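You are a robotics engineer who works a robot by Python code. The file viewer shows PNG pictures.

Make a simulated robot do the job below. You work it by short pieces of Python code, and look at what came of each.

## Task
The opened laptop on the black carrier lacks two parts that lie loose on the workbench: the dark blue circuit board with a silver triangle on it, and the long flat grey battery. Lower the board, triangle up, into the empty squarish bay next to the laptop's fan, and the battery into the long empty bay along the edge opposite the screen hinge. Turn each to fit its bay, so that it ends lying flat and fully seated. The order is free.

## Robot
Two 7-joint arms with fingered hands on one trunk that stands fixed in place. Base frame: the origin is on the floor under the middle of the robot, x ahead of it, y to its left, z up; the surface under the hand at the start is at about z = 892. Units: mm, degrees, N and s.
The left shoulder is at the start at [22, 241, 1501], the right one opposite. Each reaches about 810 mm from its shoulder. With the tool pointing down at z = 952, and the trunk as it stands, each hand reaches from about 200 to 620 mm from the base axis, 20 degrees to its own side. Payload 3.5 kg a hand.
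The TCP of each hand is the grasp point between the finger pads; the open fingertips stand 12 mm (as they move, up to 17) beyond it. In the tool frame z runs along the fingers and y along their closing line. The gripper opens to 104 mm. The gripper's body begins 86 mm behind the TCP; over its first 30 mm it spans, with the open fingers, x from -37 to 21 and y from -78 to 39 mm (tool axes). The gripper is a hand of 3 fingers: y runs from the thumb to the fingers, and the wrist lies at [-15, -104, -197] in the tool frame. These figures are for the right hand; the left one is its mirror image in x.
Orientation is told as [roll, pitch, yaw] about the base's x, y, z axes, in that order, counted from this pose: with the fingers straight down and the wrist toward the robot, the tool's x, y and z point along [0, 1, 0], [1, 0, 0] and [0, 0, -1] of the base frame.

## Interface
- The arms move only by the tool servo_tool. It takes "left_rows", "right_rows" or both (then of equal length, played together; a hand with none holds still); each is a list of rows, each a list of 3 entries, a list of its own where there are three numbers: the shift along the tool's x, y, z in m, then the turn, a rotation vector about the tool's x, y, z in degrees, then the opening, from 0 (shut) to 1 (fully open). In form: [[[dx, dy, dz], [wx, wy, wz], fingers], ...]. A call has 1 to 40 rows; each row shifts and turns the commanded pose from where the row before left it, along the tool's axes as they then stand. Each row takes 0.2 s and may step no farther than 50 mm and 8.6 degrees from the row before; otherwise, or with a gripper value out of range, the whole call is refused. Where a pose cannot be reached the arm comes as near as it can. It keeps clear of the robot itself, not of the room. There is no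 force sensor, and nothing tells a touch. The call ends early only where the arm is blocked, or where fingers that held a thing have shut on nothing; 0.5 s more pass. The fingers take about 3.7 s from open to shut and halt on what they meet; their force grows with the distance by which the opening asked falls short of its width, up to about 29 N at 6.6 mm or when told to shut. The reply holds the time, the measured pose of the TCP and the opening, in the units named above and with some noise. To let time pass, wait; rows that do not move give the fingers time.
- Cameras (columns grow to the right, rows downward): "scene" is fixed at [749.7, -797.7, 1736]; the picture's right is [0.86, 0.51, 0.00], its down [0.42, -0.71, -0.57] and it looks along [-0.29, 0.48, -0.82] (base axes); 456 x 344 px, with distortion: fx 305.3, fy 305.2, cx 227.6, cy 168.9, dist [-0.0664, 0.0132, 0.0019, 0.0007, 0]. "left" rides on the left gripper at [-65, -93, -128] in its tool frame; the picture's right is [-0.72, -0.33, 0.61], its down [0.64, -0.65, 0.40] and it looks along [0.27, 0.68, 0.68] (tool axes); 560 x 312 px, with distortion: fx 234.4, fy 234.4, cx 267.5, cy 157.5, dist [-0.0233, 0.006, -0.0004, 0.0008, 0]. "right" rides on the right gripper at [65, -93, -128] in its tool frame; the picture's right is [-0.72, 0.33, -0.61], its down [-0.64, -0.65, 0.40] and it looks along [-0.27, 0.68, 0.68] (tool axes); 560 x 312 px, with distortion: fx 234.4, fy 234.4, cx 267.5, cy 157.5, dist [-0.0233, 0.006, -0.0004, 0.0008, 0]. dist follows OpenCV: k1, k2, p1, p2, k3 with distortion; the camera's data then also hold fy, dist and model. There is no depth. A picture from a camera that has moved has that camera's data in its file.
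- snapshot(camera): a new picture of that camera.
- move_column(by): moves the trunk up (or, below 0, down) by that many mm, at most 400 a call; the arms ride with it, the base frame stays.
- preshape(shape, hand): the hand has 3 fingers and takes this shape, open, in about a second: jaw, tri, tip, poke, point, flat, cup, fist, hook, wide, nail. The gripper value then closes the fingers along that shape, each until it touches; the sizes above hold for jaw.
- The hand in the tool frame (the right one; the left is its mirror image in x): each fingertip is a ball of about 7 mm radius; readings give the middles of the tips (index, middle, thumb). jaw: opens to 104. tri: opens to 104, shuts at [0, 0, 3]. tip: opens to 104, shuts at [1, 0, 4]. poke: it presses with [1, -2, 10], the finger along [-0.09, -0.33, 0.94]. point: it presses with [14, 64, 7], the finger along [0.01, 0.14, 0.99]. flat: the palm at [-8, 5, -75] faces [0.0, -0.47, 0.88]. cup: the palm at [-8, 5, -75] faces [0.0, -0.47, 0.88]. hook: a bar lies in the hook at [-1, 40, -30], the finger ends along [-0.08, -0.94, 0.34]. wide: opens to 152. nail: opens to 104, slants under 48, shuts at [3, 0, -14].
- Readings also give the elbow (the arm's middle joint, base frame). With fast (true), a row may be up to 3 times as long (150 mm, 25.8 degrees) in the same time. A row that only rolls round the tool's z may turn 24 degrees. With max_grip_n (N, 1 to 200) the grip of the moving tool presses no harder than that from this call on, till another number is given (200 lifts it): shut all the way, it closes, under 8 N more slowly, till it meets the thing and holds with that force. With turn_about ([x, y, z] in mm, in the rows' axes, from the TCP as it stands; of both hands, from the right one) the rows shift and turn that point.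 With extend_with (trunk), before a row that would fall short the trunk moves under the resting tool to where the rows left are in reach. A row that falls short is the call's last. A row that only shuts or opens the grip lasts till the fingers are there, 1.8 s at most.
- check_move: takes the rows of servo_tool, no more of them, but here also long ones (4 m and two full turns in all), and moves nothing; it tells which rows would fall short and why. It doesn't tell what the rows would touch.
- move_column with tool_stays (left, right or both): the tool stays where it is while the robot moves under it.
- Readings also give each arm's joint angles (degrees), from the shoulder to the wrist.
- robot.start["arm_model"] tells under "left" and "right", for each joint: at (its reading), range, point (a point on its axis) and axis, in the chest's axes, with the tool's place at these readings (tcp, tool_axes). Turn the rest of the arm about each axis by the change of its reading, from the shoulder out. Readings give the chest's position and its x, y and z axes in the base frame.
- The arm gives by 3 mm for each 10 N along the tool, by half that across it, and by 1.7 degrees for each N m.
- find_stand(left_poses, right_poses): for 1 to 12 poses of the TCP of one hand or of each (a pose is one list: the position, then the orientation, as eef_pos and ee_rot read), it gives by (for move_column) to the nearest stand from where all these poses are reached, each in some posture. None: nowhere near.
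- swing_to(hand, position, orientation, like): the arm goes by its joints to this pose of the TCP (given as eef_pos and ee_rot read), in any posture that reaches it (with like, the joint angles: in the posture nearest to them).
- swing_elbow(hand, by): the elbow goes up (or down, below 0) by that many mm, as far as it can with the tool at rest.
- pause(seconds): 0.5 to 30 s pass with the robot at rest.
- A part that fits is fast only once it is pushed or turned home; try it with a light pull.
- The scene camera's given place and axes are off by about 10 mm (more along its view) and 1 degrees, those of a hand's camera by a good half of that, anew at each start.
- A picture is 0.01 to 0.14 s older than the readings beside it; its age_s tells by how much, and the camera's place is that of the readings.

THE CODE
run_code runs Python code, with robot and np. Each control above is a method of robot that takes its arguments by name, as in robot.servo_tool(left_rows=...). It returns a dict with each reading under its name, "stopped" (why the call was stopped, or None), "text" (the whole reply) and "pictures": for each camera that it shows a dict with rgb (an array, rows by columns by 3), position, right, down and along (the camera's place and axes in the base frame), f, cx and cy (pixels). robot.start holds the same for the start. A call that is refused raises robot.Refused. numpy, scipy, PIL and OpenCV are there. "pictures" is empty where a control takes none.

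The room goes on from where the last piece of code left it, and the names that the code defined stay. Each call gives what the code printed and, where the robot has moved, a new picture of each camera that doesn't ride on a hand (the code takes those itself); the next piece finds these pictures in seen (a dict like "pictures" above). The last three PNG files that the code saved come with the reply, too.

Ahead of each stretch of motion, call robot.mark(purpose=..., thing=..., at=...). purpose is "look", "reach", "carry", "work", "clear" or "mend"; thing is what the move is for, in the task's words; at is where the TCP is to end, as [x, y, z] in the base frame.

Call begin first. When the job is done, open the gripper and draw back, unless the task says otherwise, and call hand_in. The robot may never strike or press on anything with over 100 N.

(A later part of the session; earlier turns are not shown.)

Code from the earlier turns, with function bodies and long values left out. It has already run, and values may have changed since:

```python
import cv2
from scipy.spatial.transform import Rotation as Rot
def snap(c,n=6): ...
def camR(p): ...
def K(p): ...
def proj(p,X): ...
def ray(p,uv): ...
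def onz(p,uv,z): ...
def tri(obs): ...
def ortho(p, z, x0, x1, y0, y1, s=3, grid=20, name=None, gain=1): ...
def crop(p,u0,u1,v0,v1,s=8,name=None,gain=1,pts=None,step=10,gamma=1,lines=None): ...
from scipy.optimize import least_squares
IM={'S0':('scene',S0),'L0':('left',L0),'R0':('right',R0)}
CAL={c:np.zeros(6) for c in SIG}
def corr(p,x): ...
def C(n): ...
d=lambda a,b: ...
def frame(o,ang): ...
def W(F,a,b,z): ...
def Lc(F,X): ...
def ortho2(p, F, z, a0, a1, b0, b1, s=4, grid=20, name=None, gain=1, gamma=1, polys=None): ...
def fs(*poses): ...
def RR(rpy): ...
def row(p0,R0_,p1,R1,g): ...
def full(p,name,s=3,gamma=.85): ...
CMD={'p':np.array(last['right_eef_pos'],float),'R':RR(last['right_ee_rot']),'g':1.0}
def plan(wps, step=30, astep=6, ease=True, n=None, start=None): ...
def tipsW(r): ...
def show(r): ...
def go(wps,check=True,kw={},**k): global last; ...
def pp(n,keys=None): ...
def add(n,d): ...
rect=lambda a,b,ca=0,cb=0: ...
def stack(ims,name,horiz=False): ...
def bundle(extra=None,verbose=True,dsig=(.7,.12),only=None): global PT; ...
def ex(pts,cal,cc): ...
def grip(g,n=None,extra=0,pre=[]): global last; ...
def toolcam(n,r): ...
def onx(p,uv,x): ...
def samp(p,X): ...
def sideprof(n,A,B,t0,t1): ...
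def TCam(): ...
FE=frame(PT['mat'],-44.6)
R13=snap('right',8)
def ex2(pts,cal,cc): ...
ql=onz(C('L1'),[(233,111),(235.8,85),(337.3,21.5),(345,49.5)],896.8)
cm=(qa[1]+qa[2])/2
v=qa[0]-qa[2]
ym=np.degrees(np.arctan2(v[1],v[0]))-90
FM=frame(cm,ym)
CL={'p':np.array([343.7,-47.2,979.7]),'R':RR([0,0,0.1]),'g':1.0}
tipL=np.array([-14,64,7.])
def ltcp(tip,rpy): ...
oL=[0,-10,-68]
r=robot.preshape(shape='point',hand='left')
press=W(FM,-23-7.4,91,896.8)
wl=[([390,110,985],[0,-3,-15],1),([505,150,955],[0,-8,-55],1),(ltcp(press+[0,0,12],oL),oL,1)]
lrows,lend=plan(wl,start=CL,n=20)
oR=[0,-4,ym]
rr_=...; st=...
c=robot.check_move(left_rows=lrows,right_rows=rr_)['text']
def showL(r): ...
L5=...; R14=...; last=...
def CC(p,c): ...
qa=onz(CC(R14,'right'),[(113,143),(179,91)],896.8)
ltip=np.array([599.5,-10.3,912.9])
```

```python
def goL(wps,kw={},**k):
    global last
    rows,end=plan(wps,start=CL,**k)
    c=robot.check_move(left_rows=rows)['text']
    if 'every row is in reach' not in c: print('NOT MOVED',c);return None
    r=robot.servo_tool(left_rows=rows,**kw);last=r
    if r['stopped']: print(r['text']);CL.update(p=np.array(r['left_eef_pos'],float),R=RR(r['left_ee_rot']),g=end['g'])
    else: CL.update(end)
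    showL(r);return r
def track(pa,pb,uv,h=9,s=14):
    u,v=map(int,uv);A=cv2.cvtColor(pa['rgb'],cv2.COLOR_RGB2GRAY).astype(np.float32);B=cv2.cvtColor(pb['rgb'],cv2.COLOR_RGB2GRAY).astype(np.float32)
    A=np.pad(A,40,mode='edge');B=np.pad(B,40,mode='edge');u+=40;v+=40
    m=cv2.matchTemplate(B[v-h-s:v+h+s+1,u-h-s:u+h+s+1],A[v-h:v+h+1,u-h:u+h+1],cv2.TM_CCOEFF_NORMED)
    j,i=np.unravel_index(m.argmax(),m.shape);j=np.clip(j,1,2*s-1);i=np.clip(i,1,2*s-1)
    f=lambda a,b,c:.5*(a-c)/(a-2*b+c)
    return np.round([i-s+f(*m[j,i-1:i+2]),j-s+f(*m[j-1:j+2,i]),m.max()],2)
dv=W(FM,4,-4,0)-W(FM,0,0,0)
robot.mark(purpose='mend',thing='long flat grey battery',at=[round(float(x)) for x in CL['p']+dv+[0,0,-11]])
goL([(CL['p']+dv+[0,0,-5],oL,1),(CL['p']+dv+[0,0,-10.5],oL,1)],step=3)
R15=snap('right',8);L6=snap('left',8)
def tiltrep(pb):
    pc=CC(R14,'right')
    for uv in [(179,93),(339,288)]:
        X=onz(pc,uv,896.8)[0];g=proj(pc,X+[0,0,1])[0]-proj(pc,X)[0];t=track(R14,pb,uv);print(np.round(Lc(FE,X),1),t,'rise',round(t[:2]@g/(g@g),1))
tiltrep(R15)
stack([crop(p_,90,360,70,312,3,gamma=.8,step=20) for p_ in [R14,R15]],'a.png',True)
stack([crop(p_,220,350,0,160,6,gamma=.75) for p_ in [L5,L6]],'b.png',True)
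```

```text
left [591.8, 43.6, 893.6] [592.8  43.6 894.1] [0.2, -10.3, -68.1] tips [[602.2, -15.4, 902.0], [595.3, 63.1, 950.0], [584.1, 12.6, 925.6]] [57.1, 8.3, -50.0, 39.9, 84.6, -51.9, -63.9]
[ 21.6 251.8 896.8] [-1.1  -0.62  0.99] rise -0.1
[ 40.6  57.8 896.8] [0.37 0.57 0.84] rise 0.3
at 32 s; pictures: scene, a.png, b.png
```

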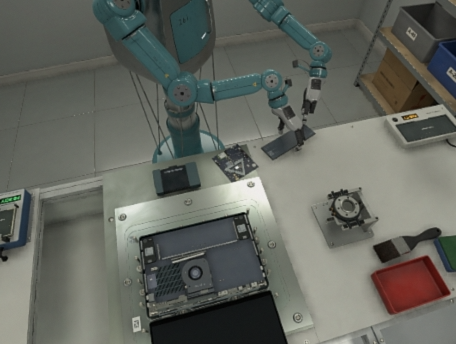

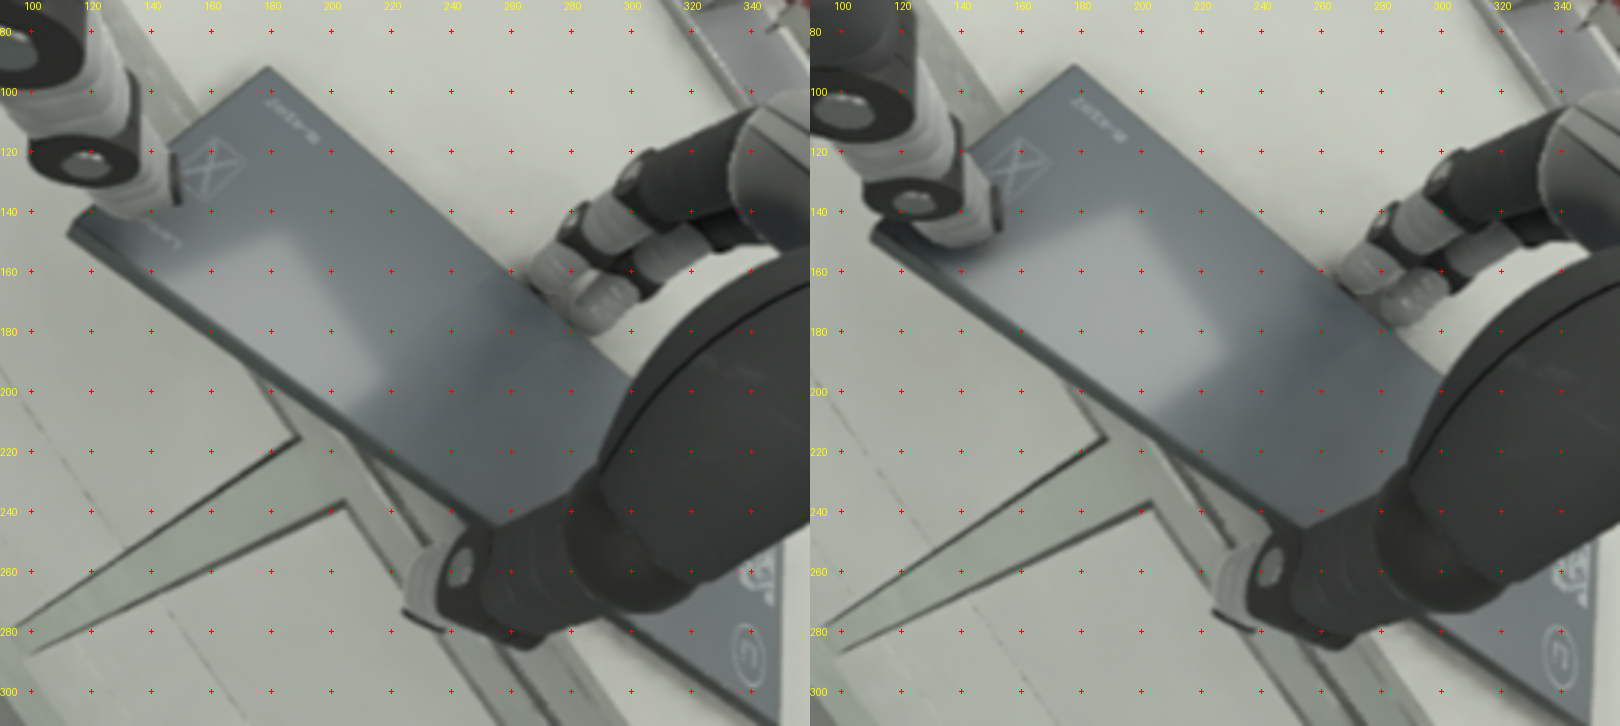

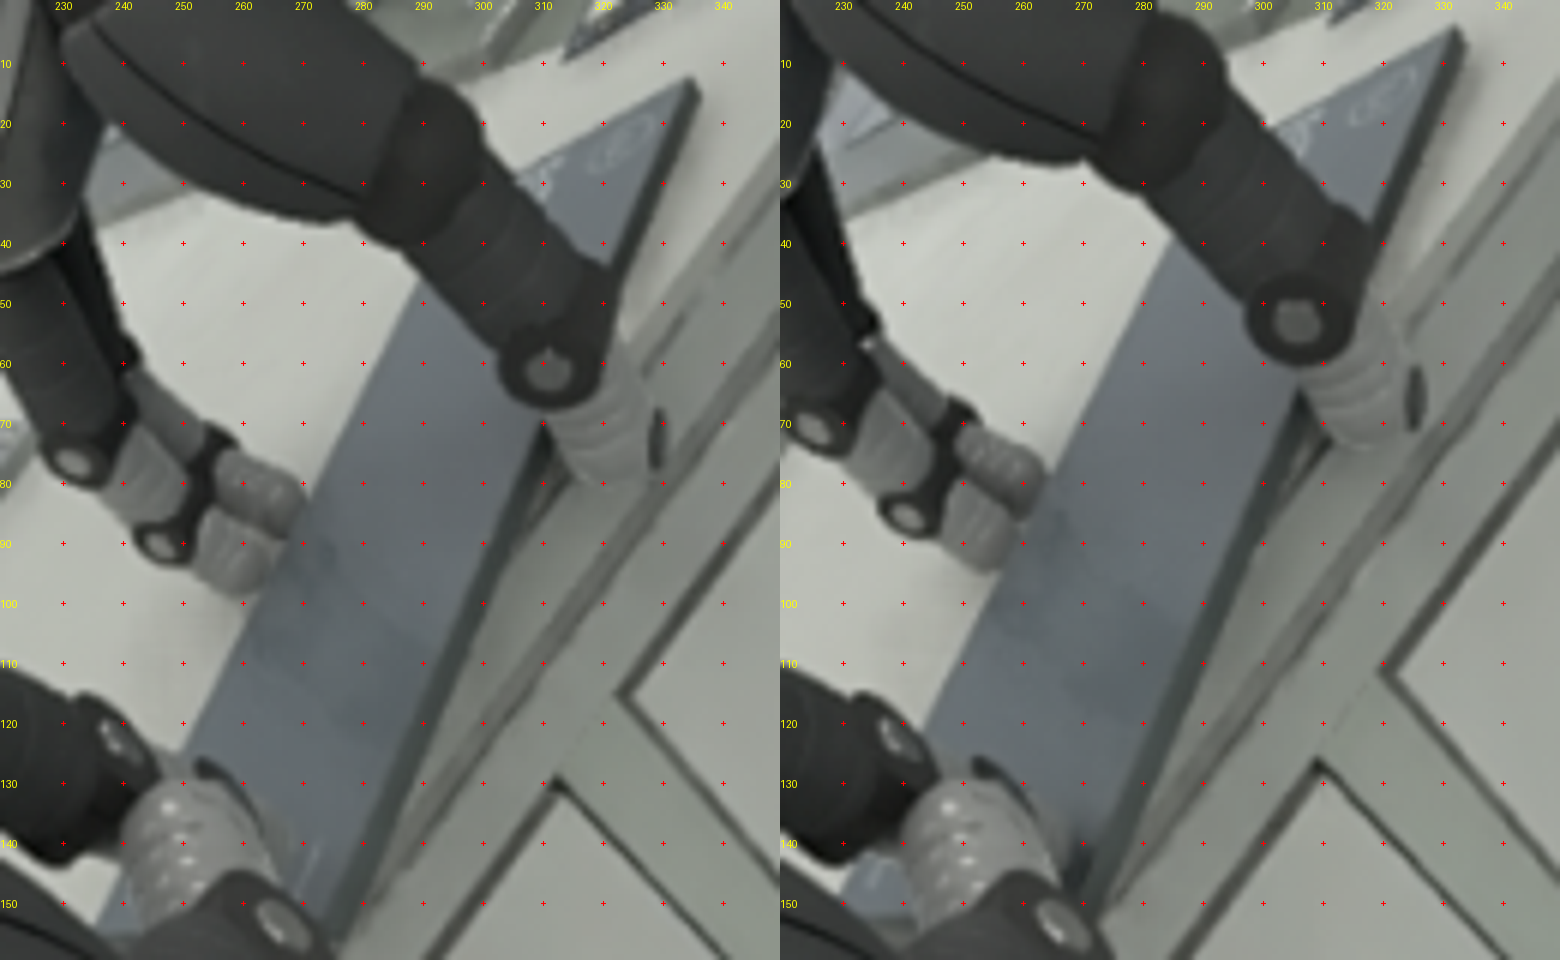

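```python
goL([(CL['p']+[0.5,-0.3,-1.9],oL,1)],n=2)
R16=snap('right',8);L7=snap('left',8);tiltrep(R16)
pc=CC(R14,'right')
print(track(R14,R15,(217,195),9,25),track(R14,R15,(184,147),9,25))
stack([crop(p_,90,360,70,312,3,gamma=.8,step=20) for p_ in [R14,R16]],'a.png',True)
stack([crop(p_,220,350,0,160,6,gamma=.75) for p_ in [L6,L7]],'b.png',True)
```

```text
left [592.1, 41.8, 891.5] [593.3  43.3 892.2] [0.3, -10.2, -68.1] tips [[601.4, -21.0, 902.5], [595.5, 61.1, 947.9], [584.4, 10.7, 923.4]] [57.2, 7.8, -49.9, 38.9, 84.6, -51.7, -64.5]
[ 21.6 251.8 896.8] [0.09 0.39 0.99] rise -0.3
[ 40.6  57.8 896.8] [-0.3   1.49  0.88] rise -0.4
[11.61 -8.75  1.  ] [11.78 -7.64  1.  ]
at 33 s; pictures: scene, a.png, b.png
```

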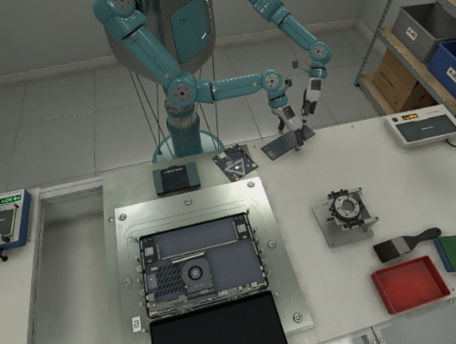

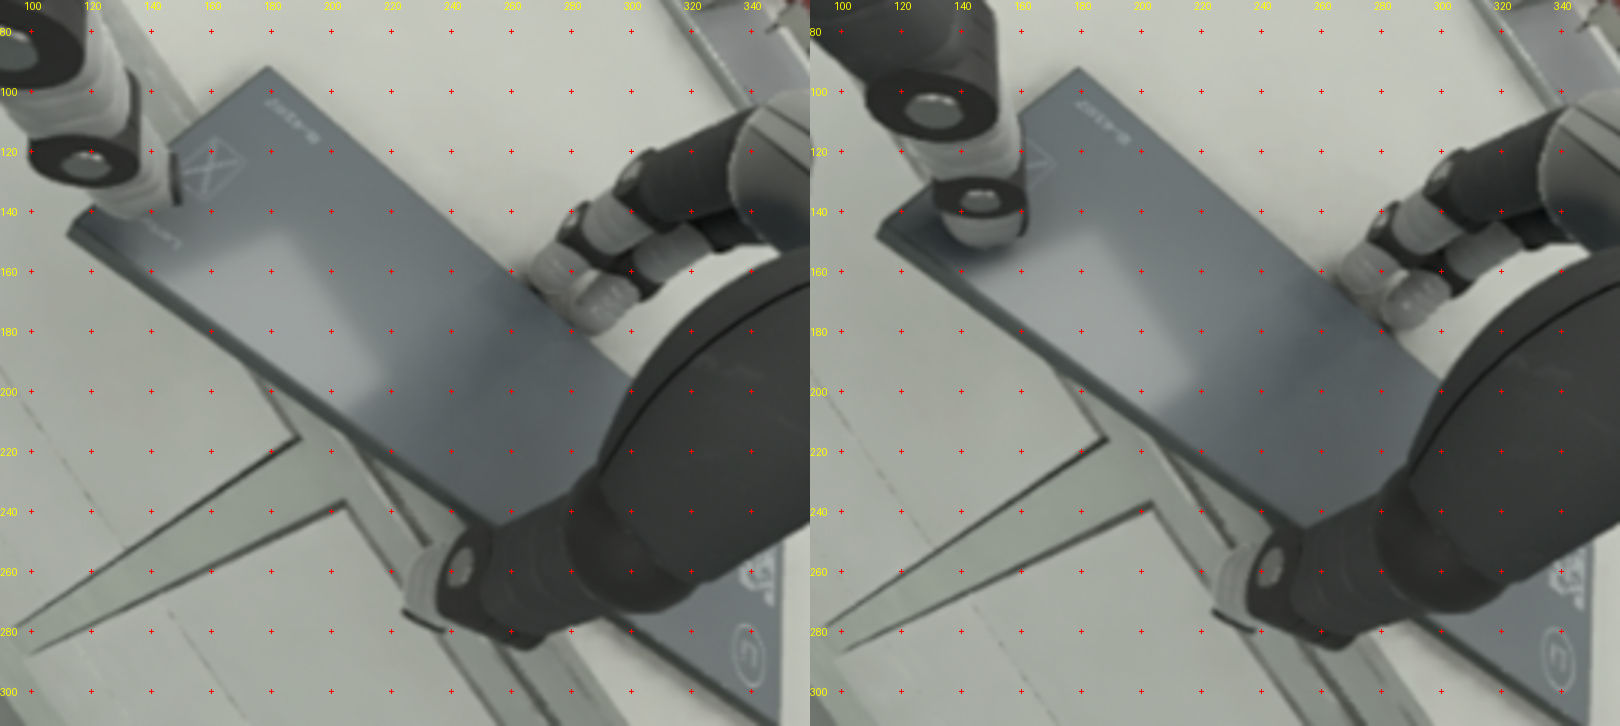

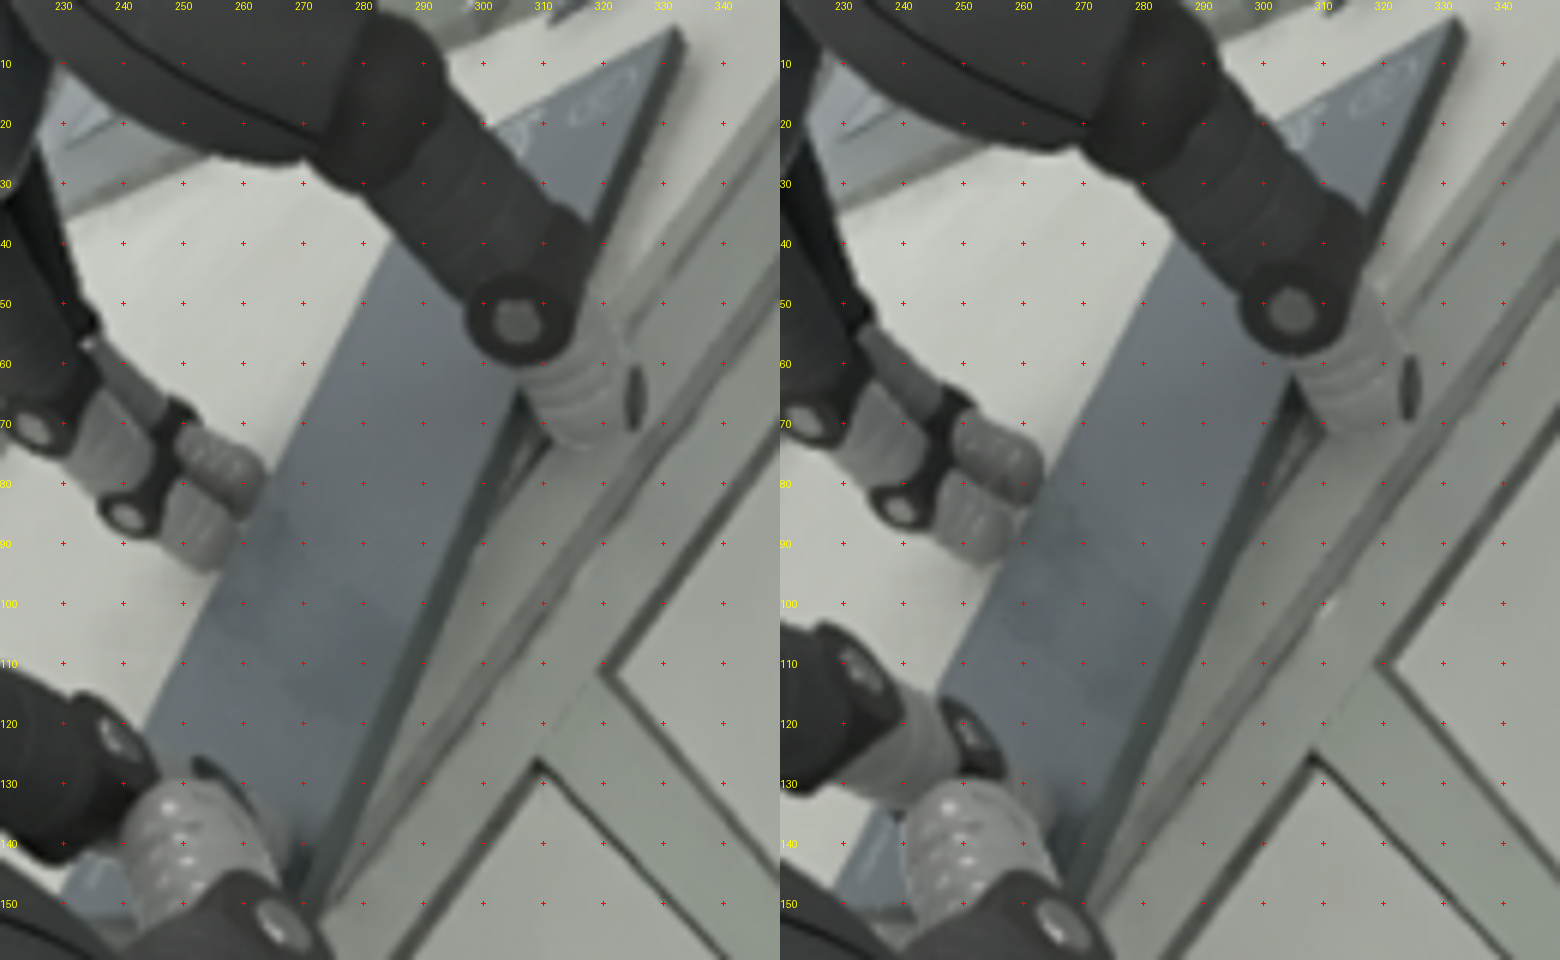

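```python
print(last['left_fingertips'],last['left_gripper_width'])
goL([(CL['p']+[-0.5,0.8,-2.5],oL,1)],n=2);print(last['left_fingertips'],last['left_gripper_width'])
R17=snap('right',8);L8=snap('left',8);tiltrep(R17)
stack([crop(p_,90,360,70,312,3,gamma=.8,step=20) for p_ in [R16,R17]],'a.png',True)
stack([crop(p_,220,350,0,160,6,gamma=.75) for p_ in [L7,L8]],'b.png',True)
```

```text
[[-14.8, 62.7, 0.0], [10.7, -6.4, -58.4], [-18.6, 31.2, -26.9]] 0.0
  left [592.6, 44.0, 891.5] [592.8  44.1 889.7] [0.3, -10.3, -68.1] tips [[602.7, -19.9, 903.2], [596.0, 63.4, 947.9], [584.9, 13.0, 923.4]] [57.1, 7.7, -49.6, 38.4, 85.0, -51.7, -65.3]
[[-14.4, 64.1, -0.3], [10.7, -6.4, -58.4], [-18.6, 31.2, -26.9]] 0.0
[ 21.6 251.8 896.8] [ 0.12 -0.57  0.99] rise 0.5
[ 40.6  57.8 896.8] [0.99 1.22 0.91] rise 0.8
at 34 s; pictures: scene, a.png, b.png
```

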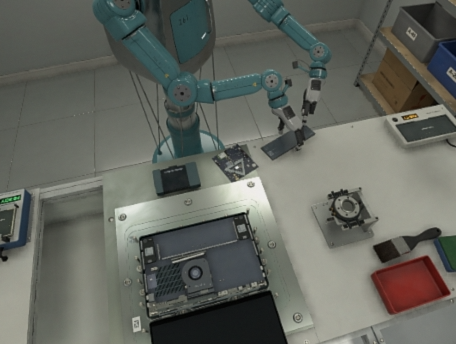

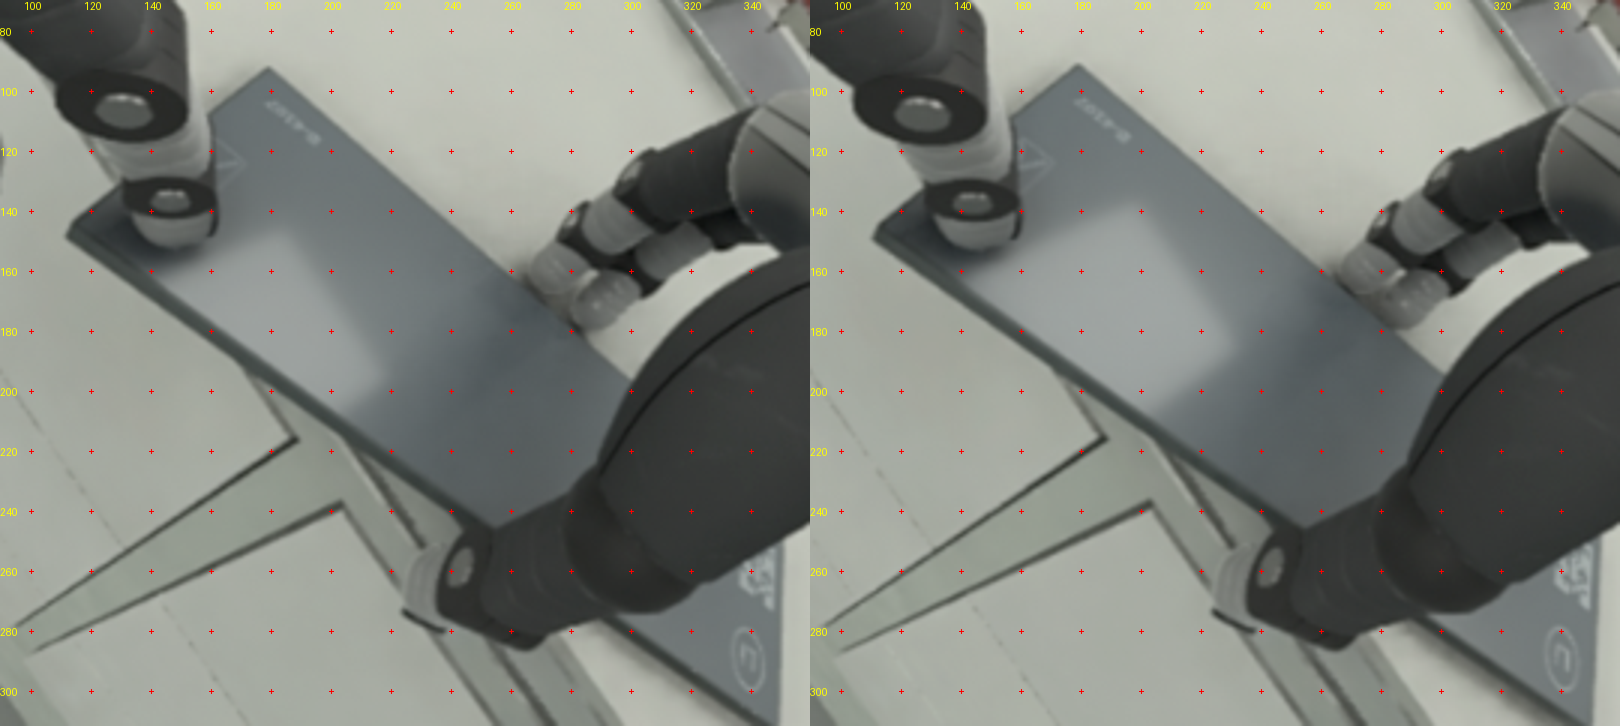

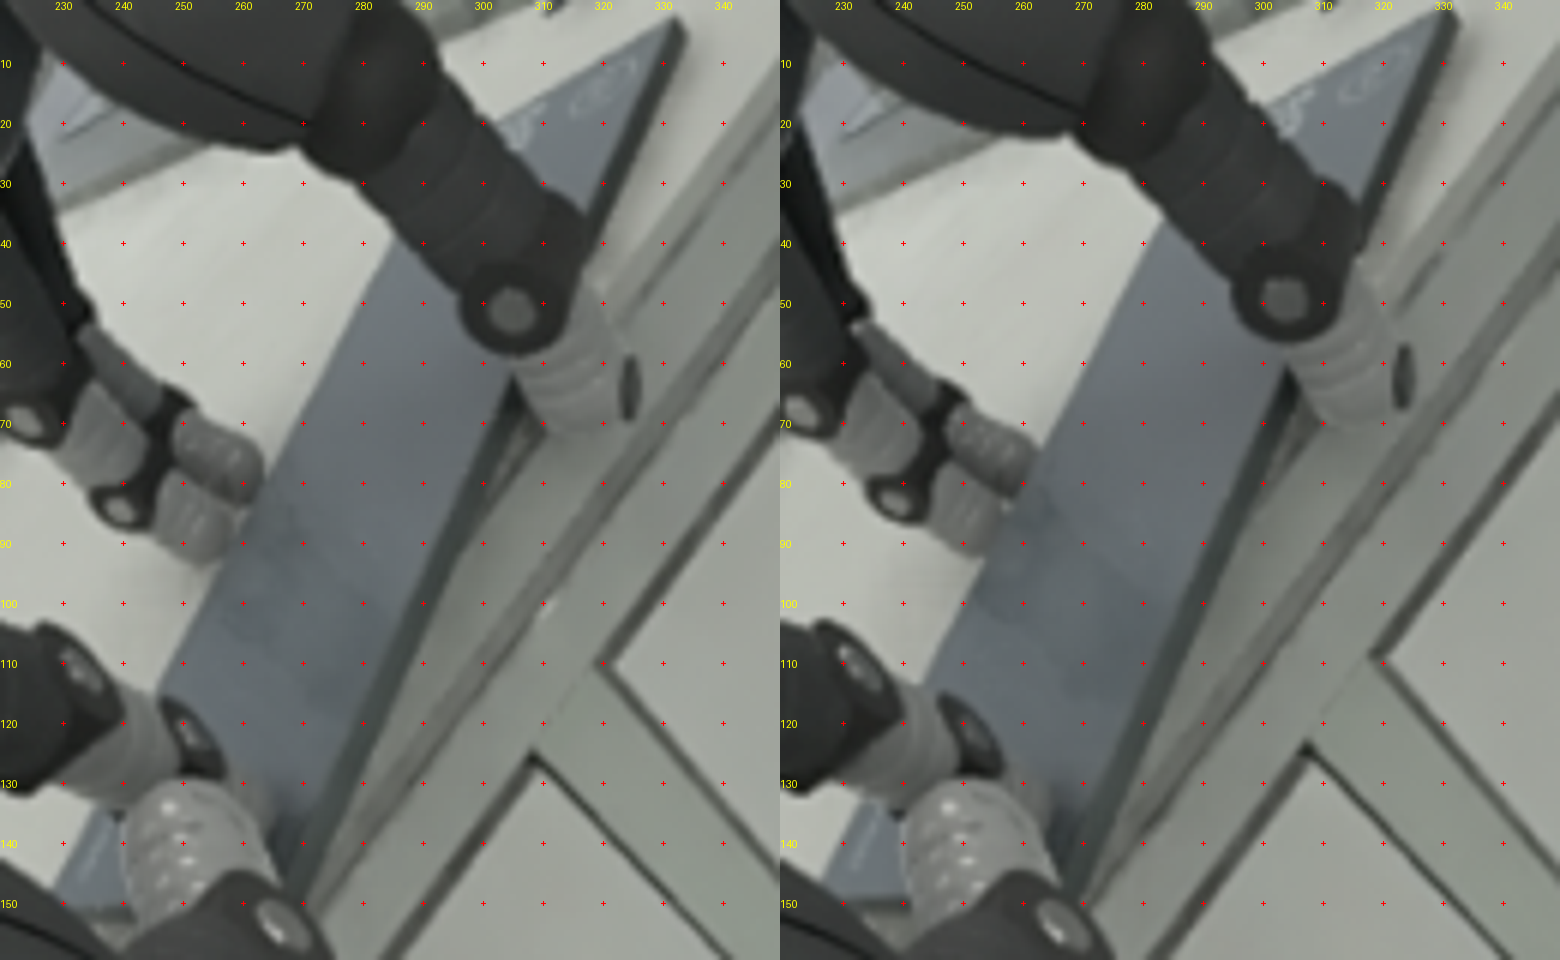

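```python
goL([(CL['p']+[-0.2,0.2,-1.5],oL,1)],n=1);print(last['left_fingertips'])
R18=snap('right',8);L9=snap('left',8);tiltrep(R18)
t=track(R14,R18,(217,195),7,32);print(t)
stack([crop(p_,90,360,70,312,3,gamma=.8,step=20) for p_ in [R16,R18]],'a.png',True)
stack([crop(p_,220,350,0,160,6,gamma=.75) for p_ in [L7,L9]],'b.png',True)
```

```text
left [592.8, 43.5, 888.7] [592.6  44.3 888.2] [0.3, -10.3, -68.1] tips [[603.1, -19.4, 899.9], [596.2, 62.9, 945.1], [585.1, 12.5, 920.6]] [57.0, 7.5, -49.5, 37.9, 85.0, -51.6, -65.7]
[[-13.9, 63.2, 0.0], [10.7, -6.4, -58.4], [-18.6, 31.2, -26.9]]
[ 21.6 251.8 896.8] [ 0.25 -2.    1.  ] rise 1.8
[ 40.6  57.8 896.8] [4.86 2.04 0.29] rise 4.4
[28.04  4.16  0.93]
at 34 s; pictures: scene, a.png, b.png
```

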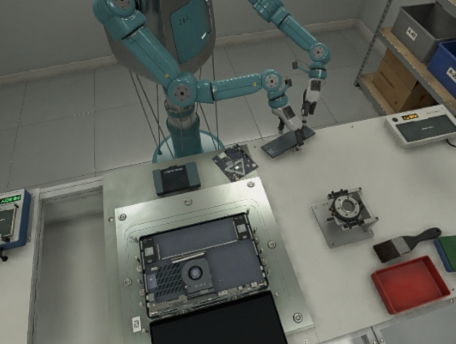

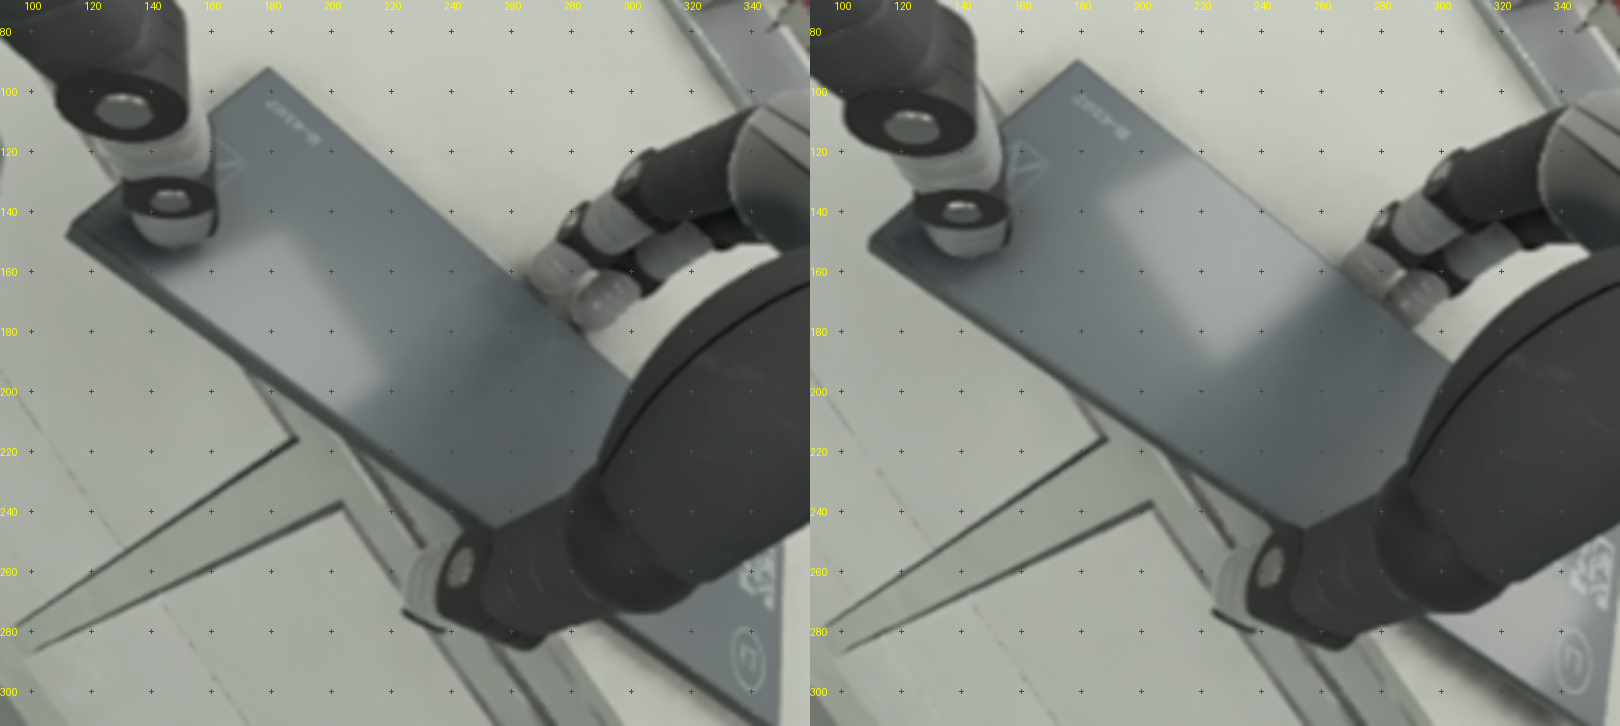

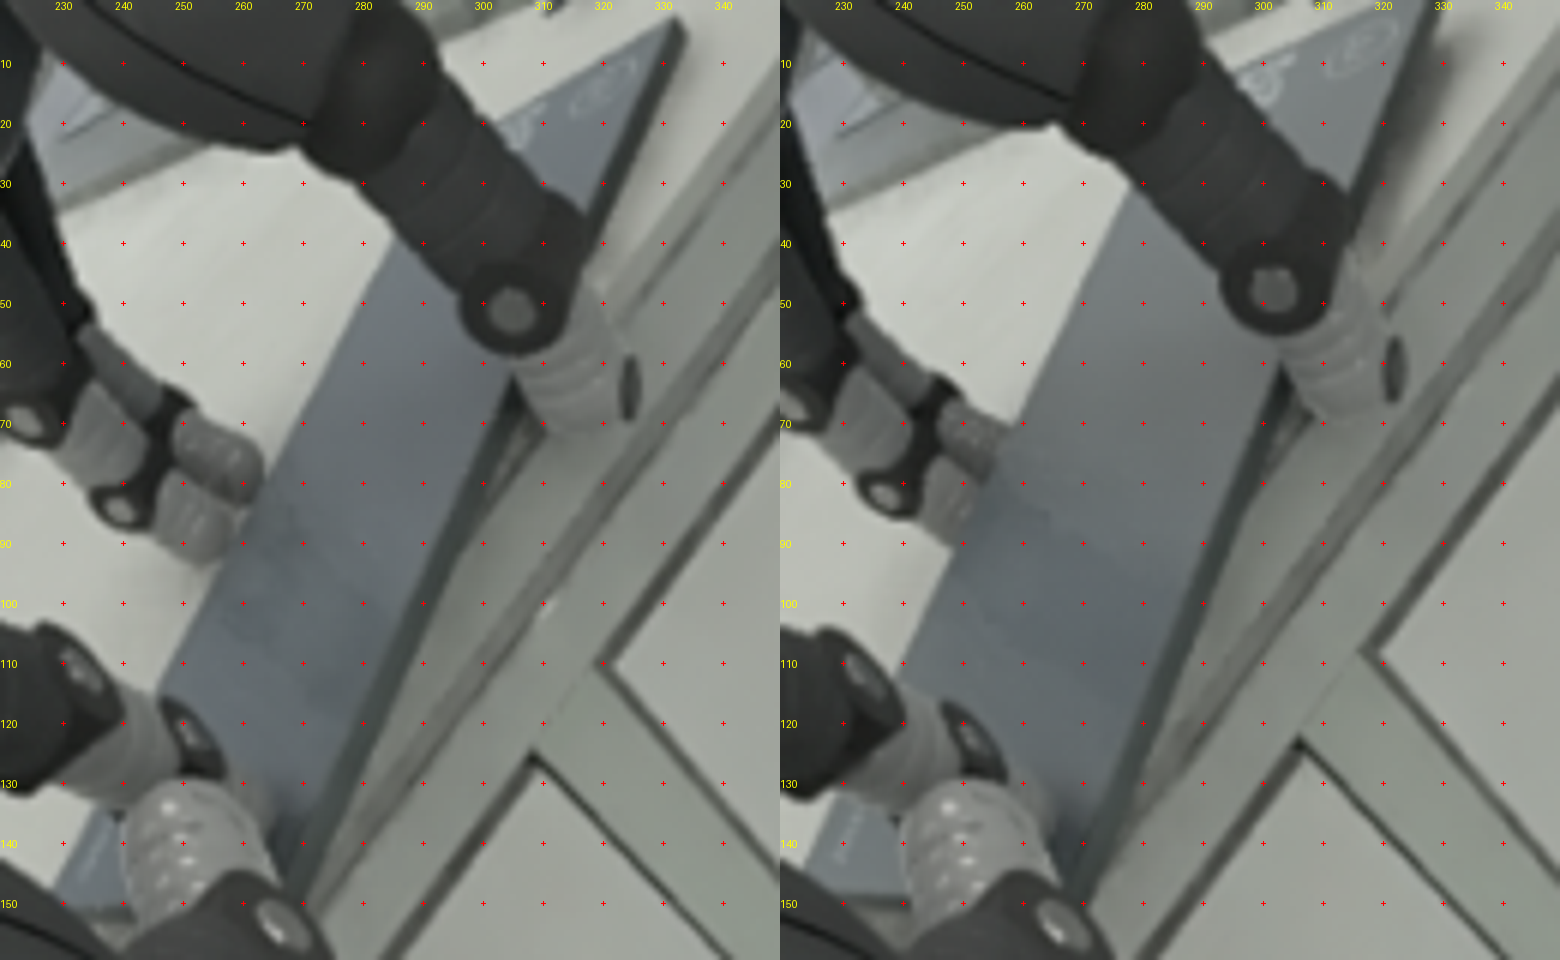

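```python
grip(.5,18)
R19=snap('right',6);r19=last
def both(wr,wl,n,kw={}):
    global last
    a,ea=plan(wr,n=n);b,eb=plan(wl,n=n,start=CL)
    c=robot.check_move(right_rows=a,left_rows=b)['text']
    if 'every row is in reach' not in c: print('NOT MOVED',c);return None
    r=robot.servo_tool(right_rows=a,left_rows=b,**kw);last=r
    if r['stopped']:
        print(r['text']);CL.update(p=np.array(r['left_eef_pos'],float),R=RR(r['left_ee_rot']));CMD.update(p=np.array(r['right_eef_pos'],float),R=RR(r['right_ee_rot']))
    else: CMD.update(ea);CL.update(eb)
    show(r);showL(r);return r
if last['right_gripper_width']>57:
    robot.mark(purpose='carry',thing='long flat grey battery',at=[523,-590,966])
    both([(CMD['p']+[1.5,-1.5,16],CMD['R'],.5)],[(CL['p']+[-8,14,40],oL,1)],5)
R20=snap('right',8);r20=last;L10=snap('left',8)
stack([crop(p_,90,360,70,312,3,gamma=.8,step=20) for p_ in [R19,R20]],'a.png',True)
crop(L10,220,380,0,170,6,'b.png',gamma=.75)
```

```text
t 35.8 stopped None pos [585.6, -107.5, 900.5] cmd [ 585.9 -106.9  900. ] rot [0.1, -3.9, -24.4] w 49.3
  tips [[5.8, 33.0, 3.4], [-11.5, 27.6, 1.7], [-1.0, -32.9, 3.4]] z [899.4 900.7 894.9] q [40.2, 1.0, -38.7, 70.5, -12.7, -78.7, 61.3] elb [241.9, -229.7, 1070.3] chest [22.6, -0.1, 1303.1]
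at 36 s; pictures: scene, a.png, b.png
```

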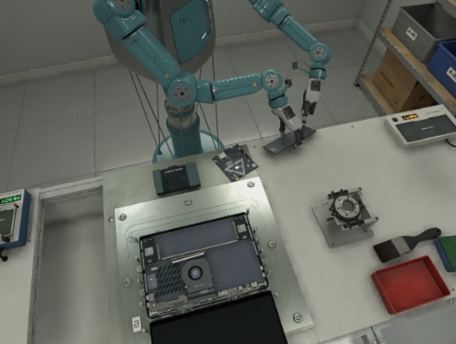

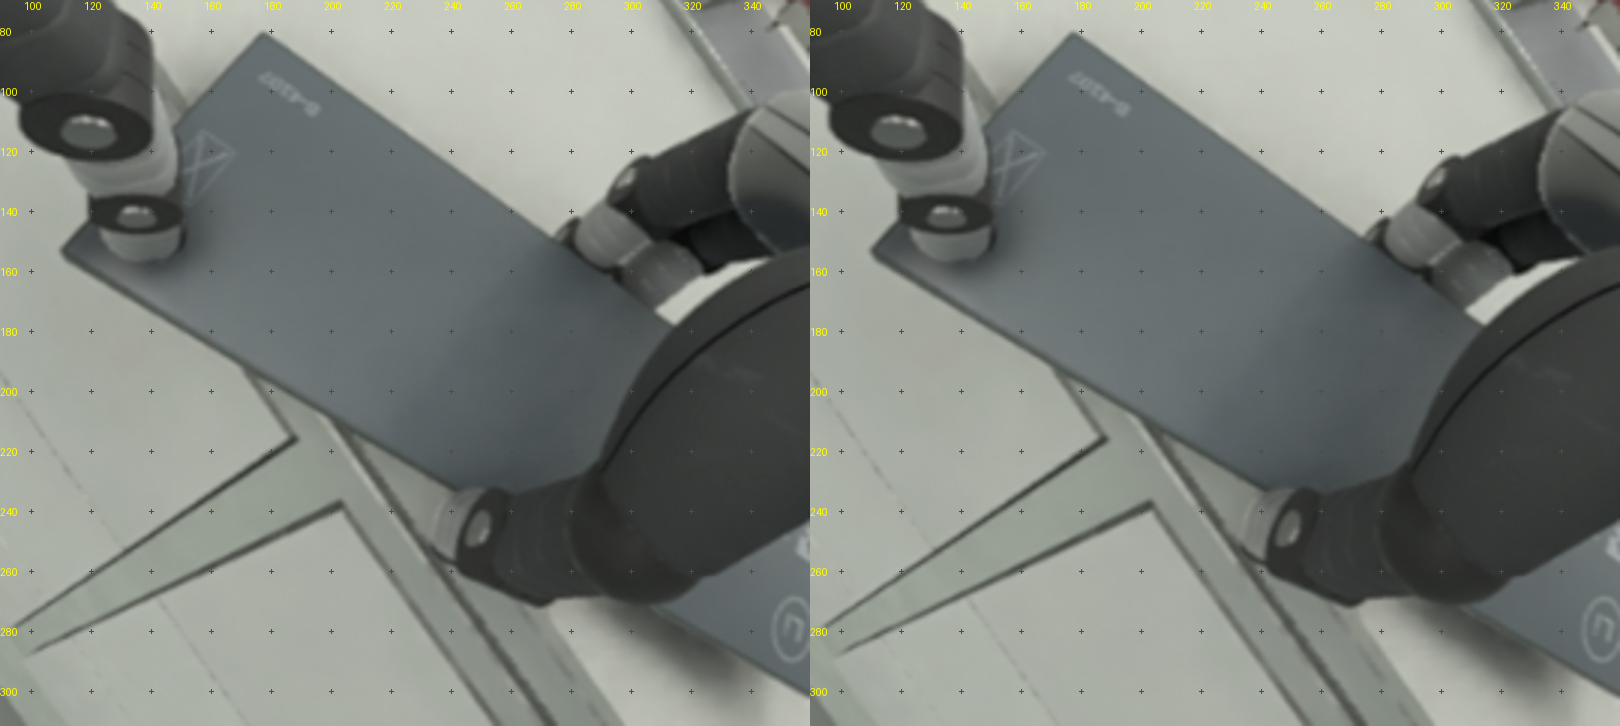

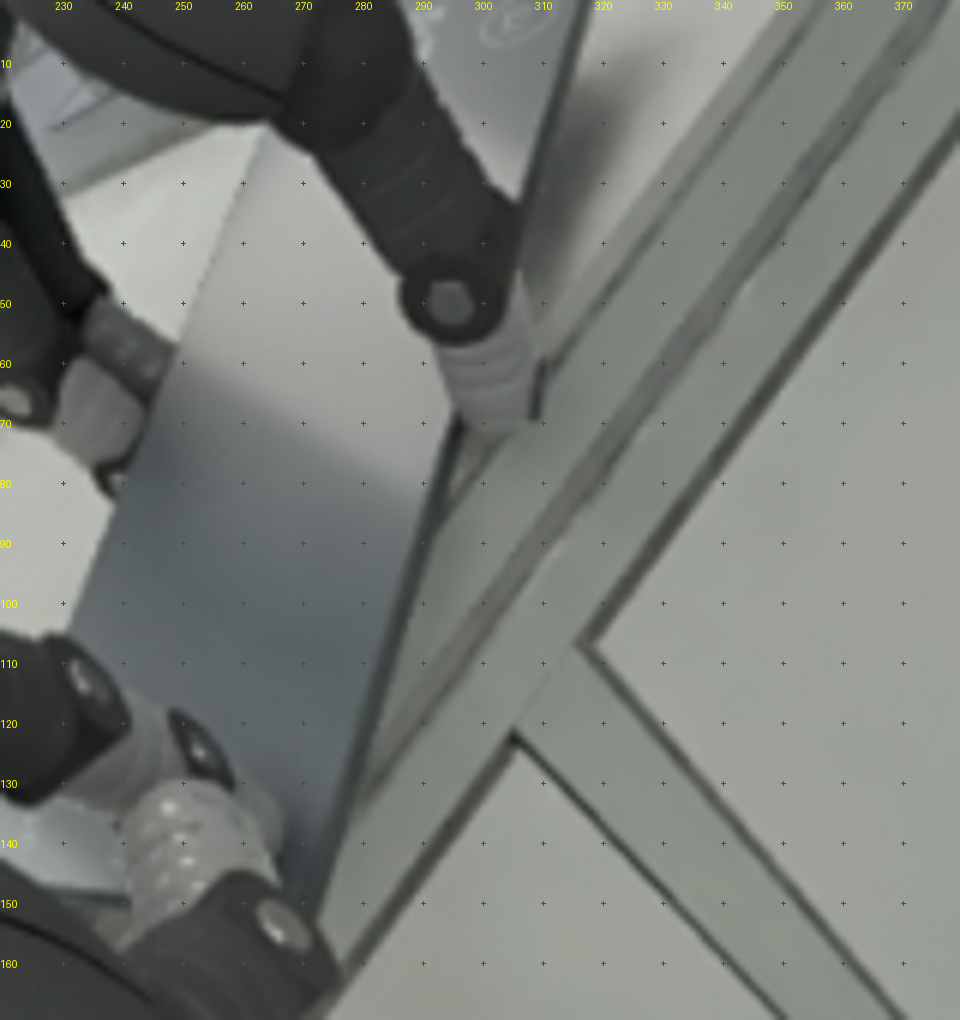

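```python
S4=snap('scene',10)
BM={'A':(-32.1,100.8,0),'B':(32.1,100.8,0),'C':(32.1,-100.8,0),'D':(-32.1,-100.8,0),'o':(-21.8,-86.7,0)}
def fitpose(obs,model,x0):
    def f(x):
        R=Rot.from_euler('xyz',x[3:],degrees=True).as_matrix()
        return np.concatenate([w*(proj(p,x[:3]+R@np.array(model[k]))[0]-uv) for p,dd,w in obs for k,uv in dd.items()])
    s=least_squares(f,x0);return s.x,np.round(s.fun,1)
def camAt(pos,R):
    q=dict(TCam());q['position']=pos+R@q['position']
    for k in['right','down','along']:q[k]=R@q[k]
    return q
pR=np.array([585.6,-106.6,900.7]);RRr=RR([0.05,-3.9,-24.4]);pc=camAt(pR,RRr)
for nm,dd in [('flat',{'A':(113,143),'B':(179,91.4),'o':(338.8,289)}),('tilt',{'A':(109.3,148),'B':(178.7,89),'o':(343.8,290)}),('now',{'A':(109.6,152.2),'B':(177.5,79.8),'o':(347,279)})]:
    x,e=fitpose([(pc,dd,1)],BM,[590,-110,900,0,-8,-24]);print(nm,np.round(x,1),e)
    R=Rot.from_euler('xyz',x[3:],degrees=True).as_matrix()
    print('  tips in battery frame',np.round((pR+np.array(r19['right_fingertips'])@RRr.T-x[:3])@R,1).tolist())
    print('  edge frame',[np.round(Lc(FE,x[:3]+R@np.array(v)),1).tolist() for v in [(0,0,0),(-32,0,-5.7),(32,0,-5.7),(-32,100,-5.7),(-32,-100,-5.7),(32,100,-5.7)]])
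cs=[x[:3]+R@np.array(BM[k]) for k in 'ABCDA']
crop(S4,255,325,110,165,14,'a.png',lines=[proj(CC(S4,'scene'),cs)],gamma=.8)
crop(L10,220,340,0,170,6,'b.png',gamma=.75,lines=[proj(CC(L10,'left'),cs)],pts=proj(CC(L10,'left'),tipsW(r19)))
```

```text
flat [ 586.6 -111.1  895.7   -1.4   -1.3  -24.6] [ 0. -0. -0.  0.  0.  0.]
  tips in battery frame [[30.4, 9.5, 3.4], [25.0, -7.9, 4.4], [-35.4, 2.5, 0.3]]
  edge frame [[29.2, 146.8, 895.7], [-0.6, 135.8, 889.3], [59.5, 157.7, 890.7], [-34.8, 229.7, 886.9], [33.5, 41.8, 891.6], [25.3, 251.6, 888.4]]
tilt [ 585.5 -109.7  899.6   -4.2   -8.7  -24.2] [ 0.1  0.  -0.1 -0.  -0.   0. ]
  tips in battery frame [[31.6, 8.9, -4.2], [26.3, -8.5, -3.4], [-34.1, 1.9, 0.8]]
  edge frame [[27.5, 147.0, 899.6], [-1.2, 135.9, 889.2], [58.1, 157.9, 898.8], [-35.0, 229.7, 881.9], [32.5, 42.0, 896.4], [24.3, 251.8, 891.5]]
now [ 584.9 -111.7  906.9    1.6   -6.5  -18.2] [ 0.  0.  0. -0. -0. -0.]
  tips in battery frame [[31.6, 7.0, -11.2], [24.5, -9.6, -8.7], [-34.6, 7.4, -8.2]]
  edge frame [[28.4, 145.1, 906.9], [0.5, 131.4, 897.6], [57.4, 159.7, 904.9], [-44.2, 220.8, 900.3], [45.2, 42.0, 894.9], [12.8, 249.1, 907.6]]
at 36 s; pictures: a.png, b.png
```

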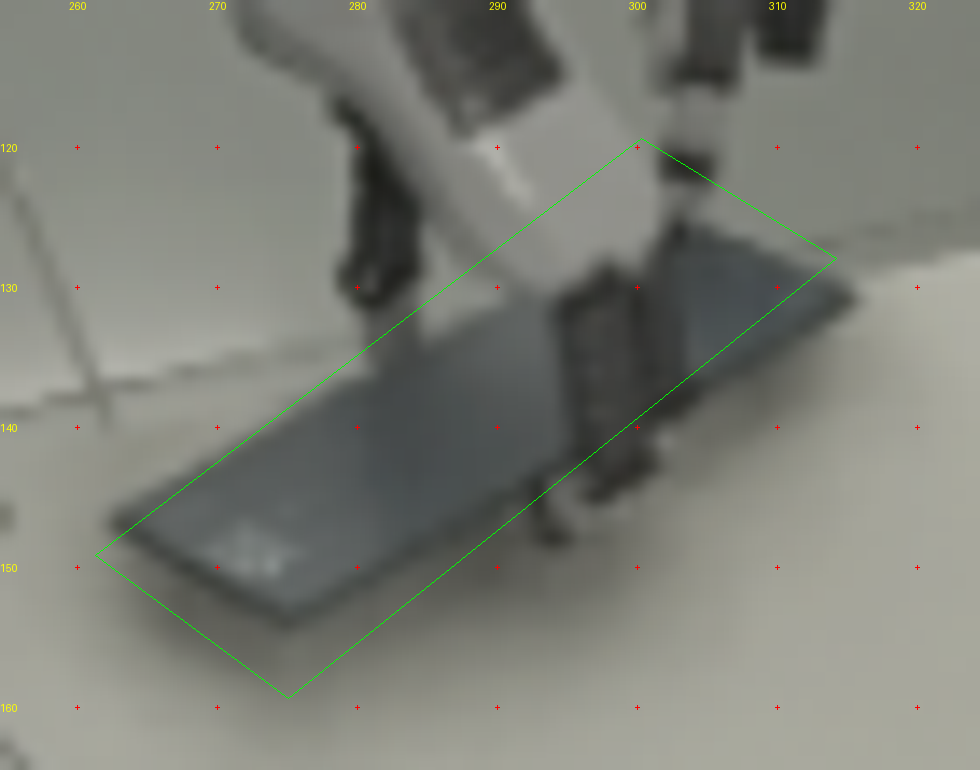

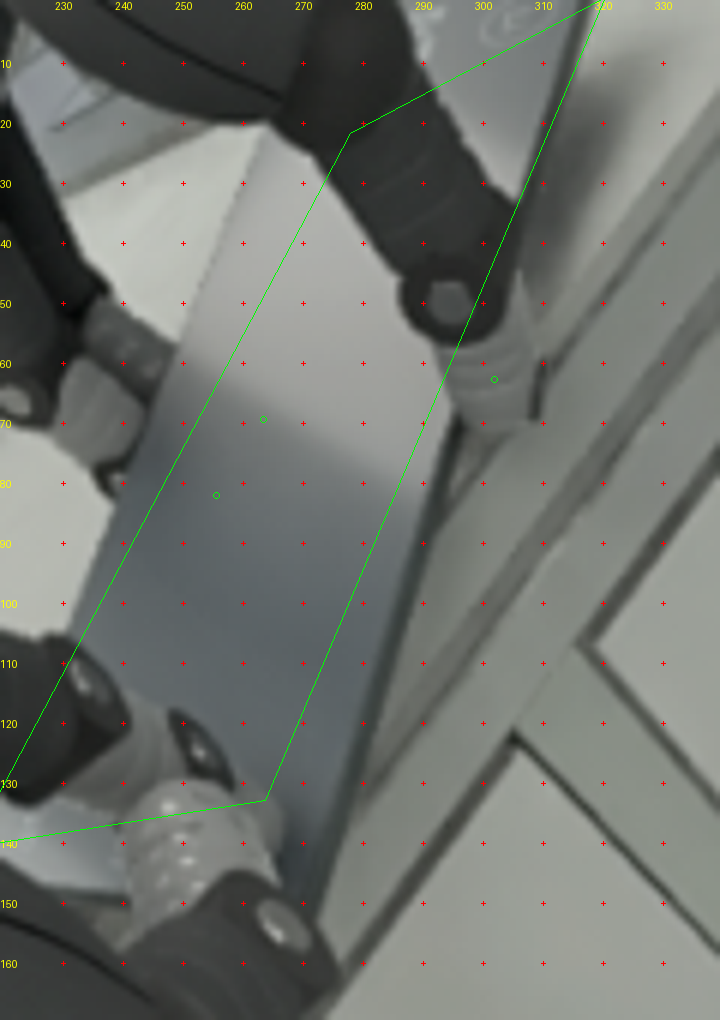

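```python
def fitpose(obs,model,x0,lines=[]):
    def f(x):
        R=Rot.from_euler('xyz',x[3:],degrees=True).as_matrix();e=[w*(proj(p,x[:3]+R@np.array(model[k]))[0]-uv) for p,dd,w in obs for k,uv in dd.items()]
        for p,(k1,k2),uvs,w in lines:
            A=x[:3]+R@np.array(model[k1])-p['position'];B=x[:3]+R@np.array(model[k2])-p['position'];n=np.cross(A,B);n/=np.linalg.norm(n)
            e.append(w*p['f']*ray(p,uvs)@n)
        return np.concatenate(e)
    s=least_squares(f,x0);return s.x,np.round(s.fun,1)
pl=CC(L10,'left')
x,e=fitpose([(pc,{'A':(109.6,152.2),'B':(177.5,79.8),'o':(347,279)},1),(CC(S4,'scene'),{'B':(315.7,130.0),'C':(275.3,153.3),'D':(262.2,146.3)},1)],BM,[590,-110,905,-6,-18,-22],[(pl,'BC',[(264,21),(231,105)],.4),(pl,'AD',[(294.5,69),(269.5,150),(316,0)],.4),(pc,'BC',[(273.5,149),(314,177.5)],1)])
print(np.round(x,1),e);R=Rot.from_euler('xyz',x[3:],degrees=True).as_matrix()
print('  tips in battery frame',np.round((pR+np.array(r19['right_fingertips'])@RRr.T-x[:3])@R,1).tolist(),np.round((np.array([603.1,-19.4,899.9])-x[:3])@R,1))
print('  edge frame',[np.round(Lc(FE,x[:3]+R@np.array(v)),1).tolist() for v in [(0,0,0),(-32,0,-5.7),(32,0,-5.7),(-32,100,-5.7),(-32,-100,-5.7),(32,100,-5.7)]])
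cs=[x[:3]+R@np.array(BM[k]) for k in 'ABCDA']
crop(S4,255,325,110,165,14,'a.png',lines=[proj(CC(S4,'scene'),cs)],gamma=.8,pts=proj(CC(S4,'scene'),tipsW(r19)))
crop(R20,90,380,70,312,4,'b.png',gamma=.75,lines=[proj(pc,cs)],pts=proj(TCam(),r19['right_fingertips']),step=20)
```

```text
[ 589.1 -109.1  905.1   -7.   -22.1  -20. ] [ 0.4 -0.2 -0.6 -0.9  1.  -0.   0.4  0.6 -0.2  0.5 -0.2  0.9 -0.4 -0.2
 -1.  -1.  -0.9  0.  -0.6]
  tips in battery frame [[25.1, 6.4, -15.5], [19.3, -10.8, -13.8], [-37.8, 2.1, 4.8]] [-18.2  88.2  12.7]
  edge frame [[29.6, 149.9, 905.1], [4.9, 137.8, 887.8], [58.8, 162.5, 911.9], [-32.2, 230.0, 876.5], [41.9, 45.6, 899.2], [21.7, 254.6, 900.6]]
at 36 s; pictures: a.png, b.png
```

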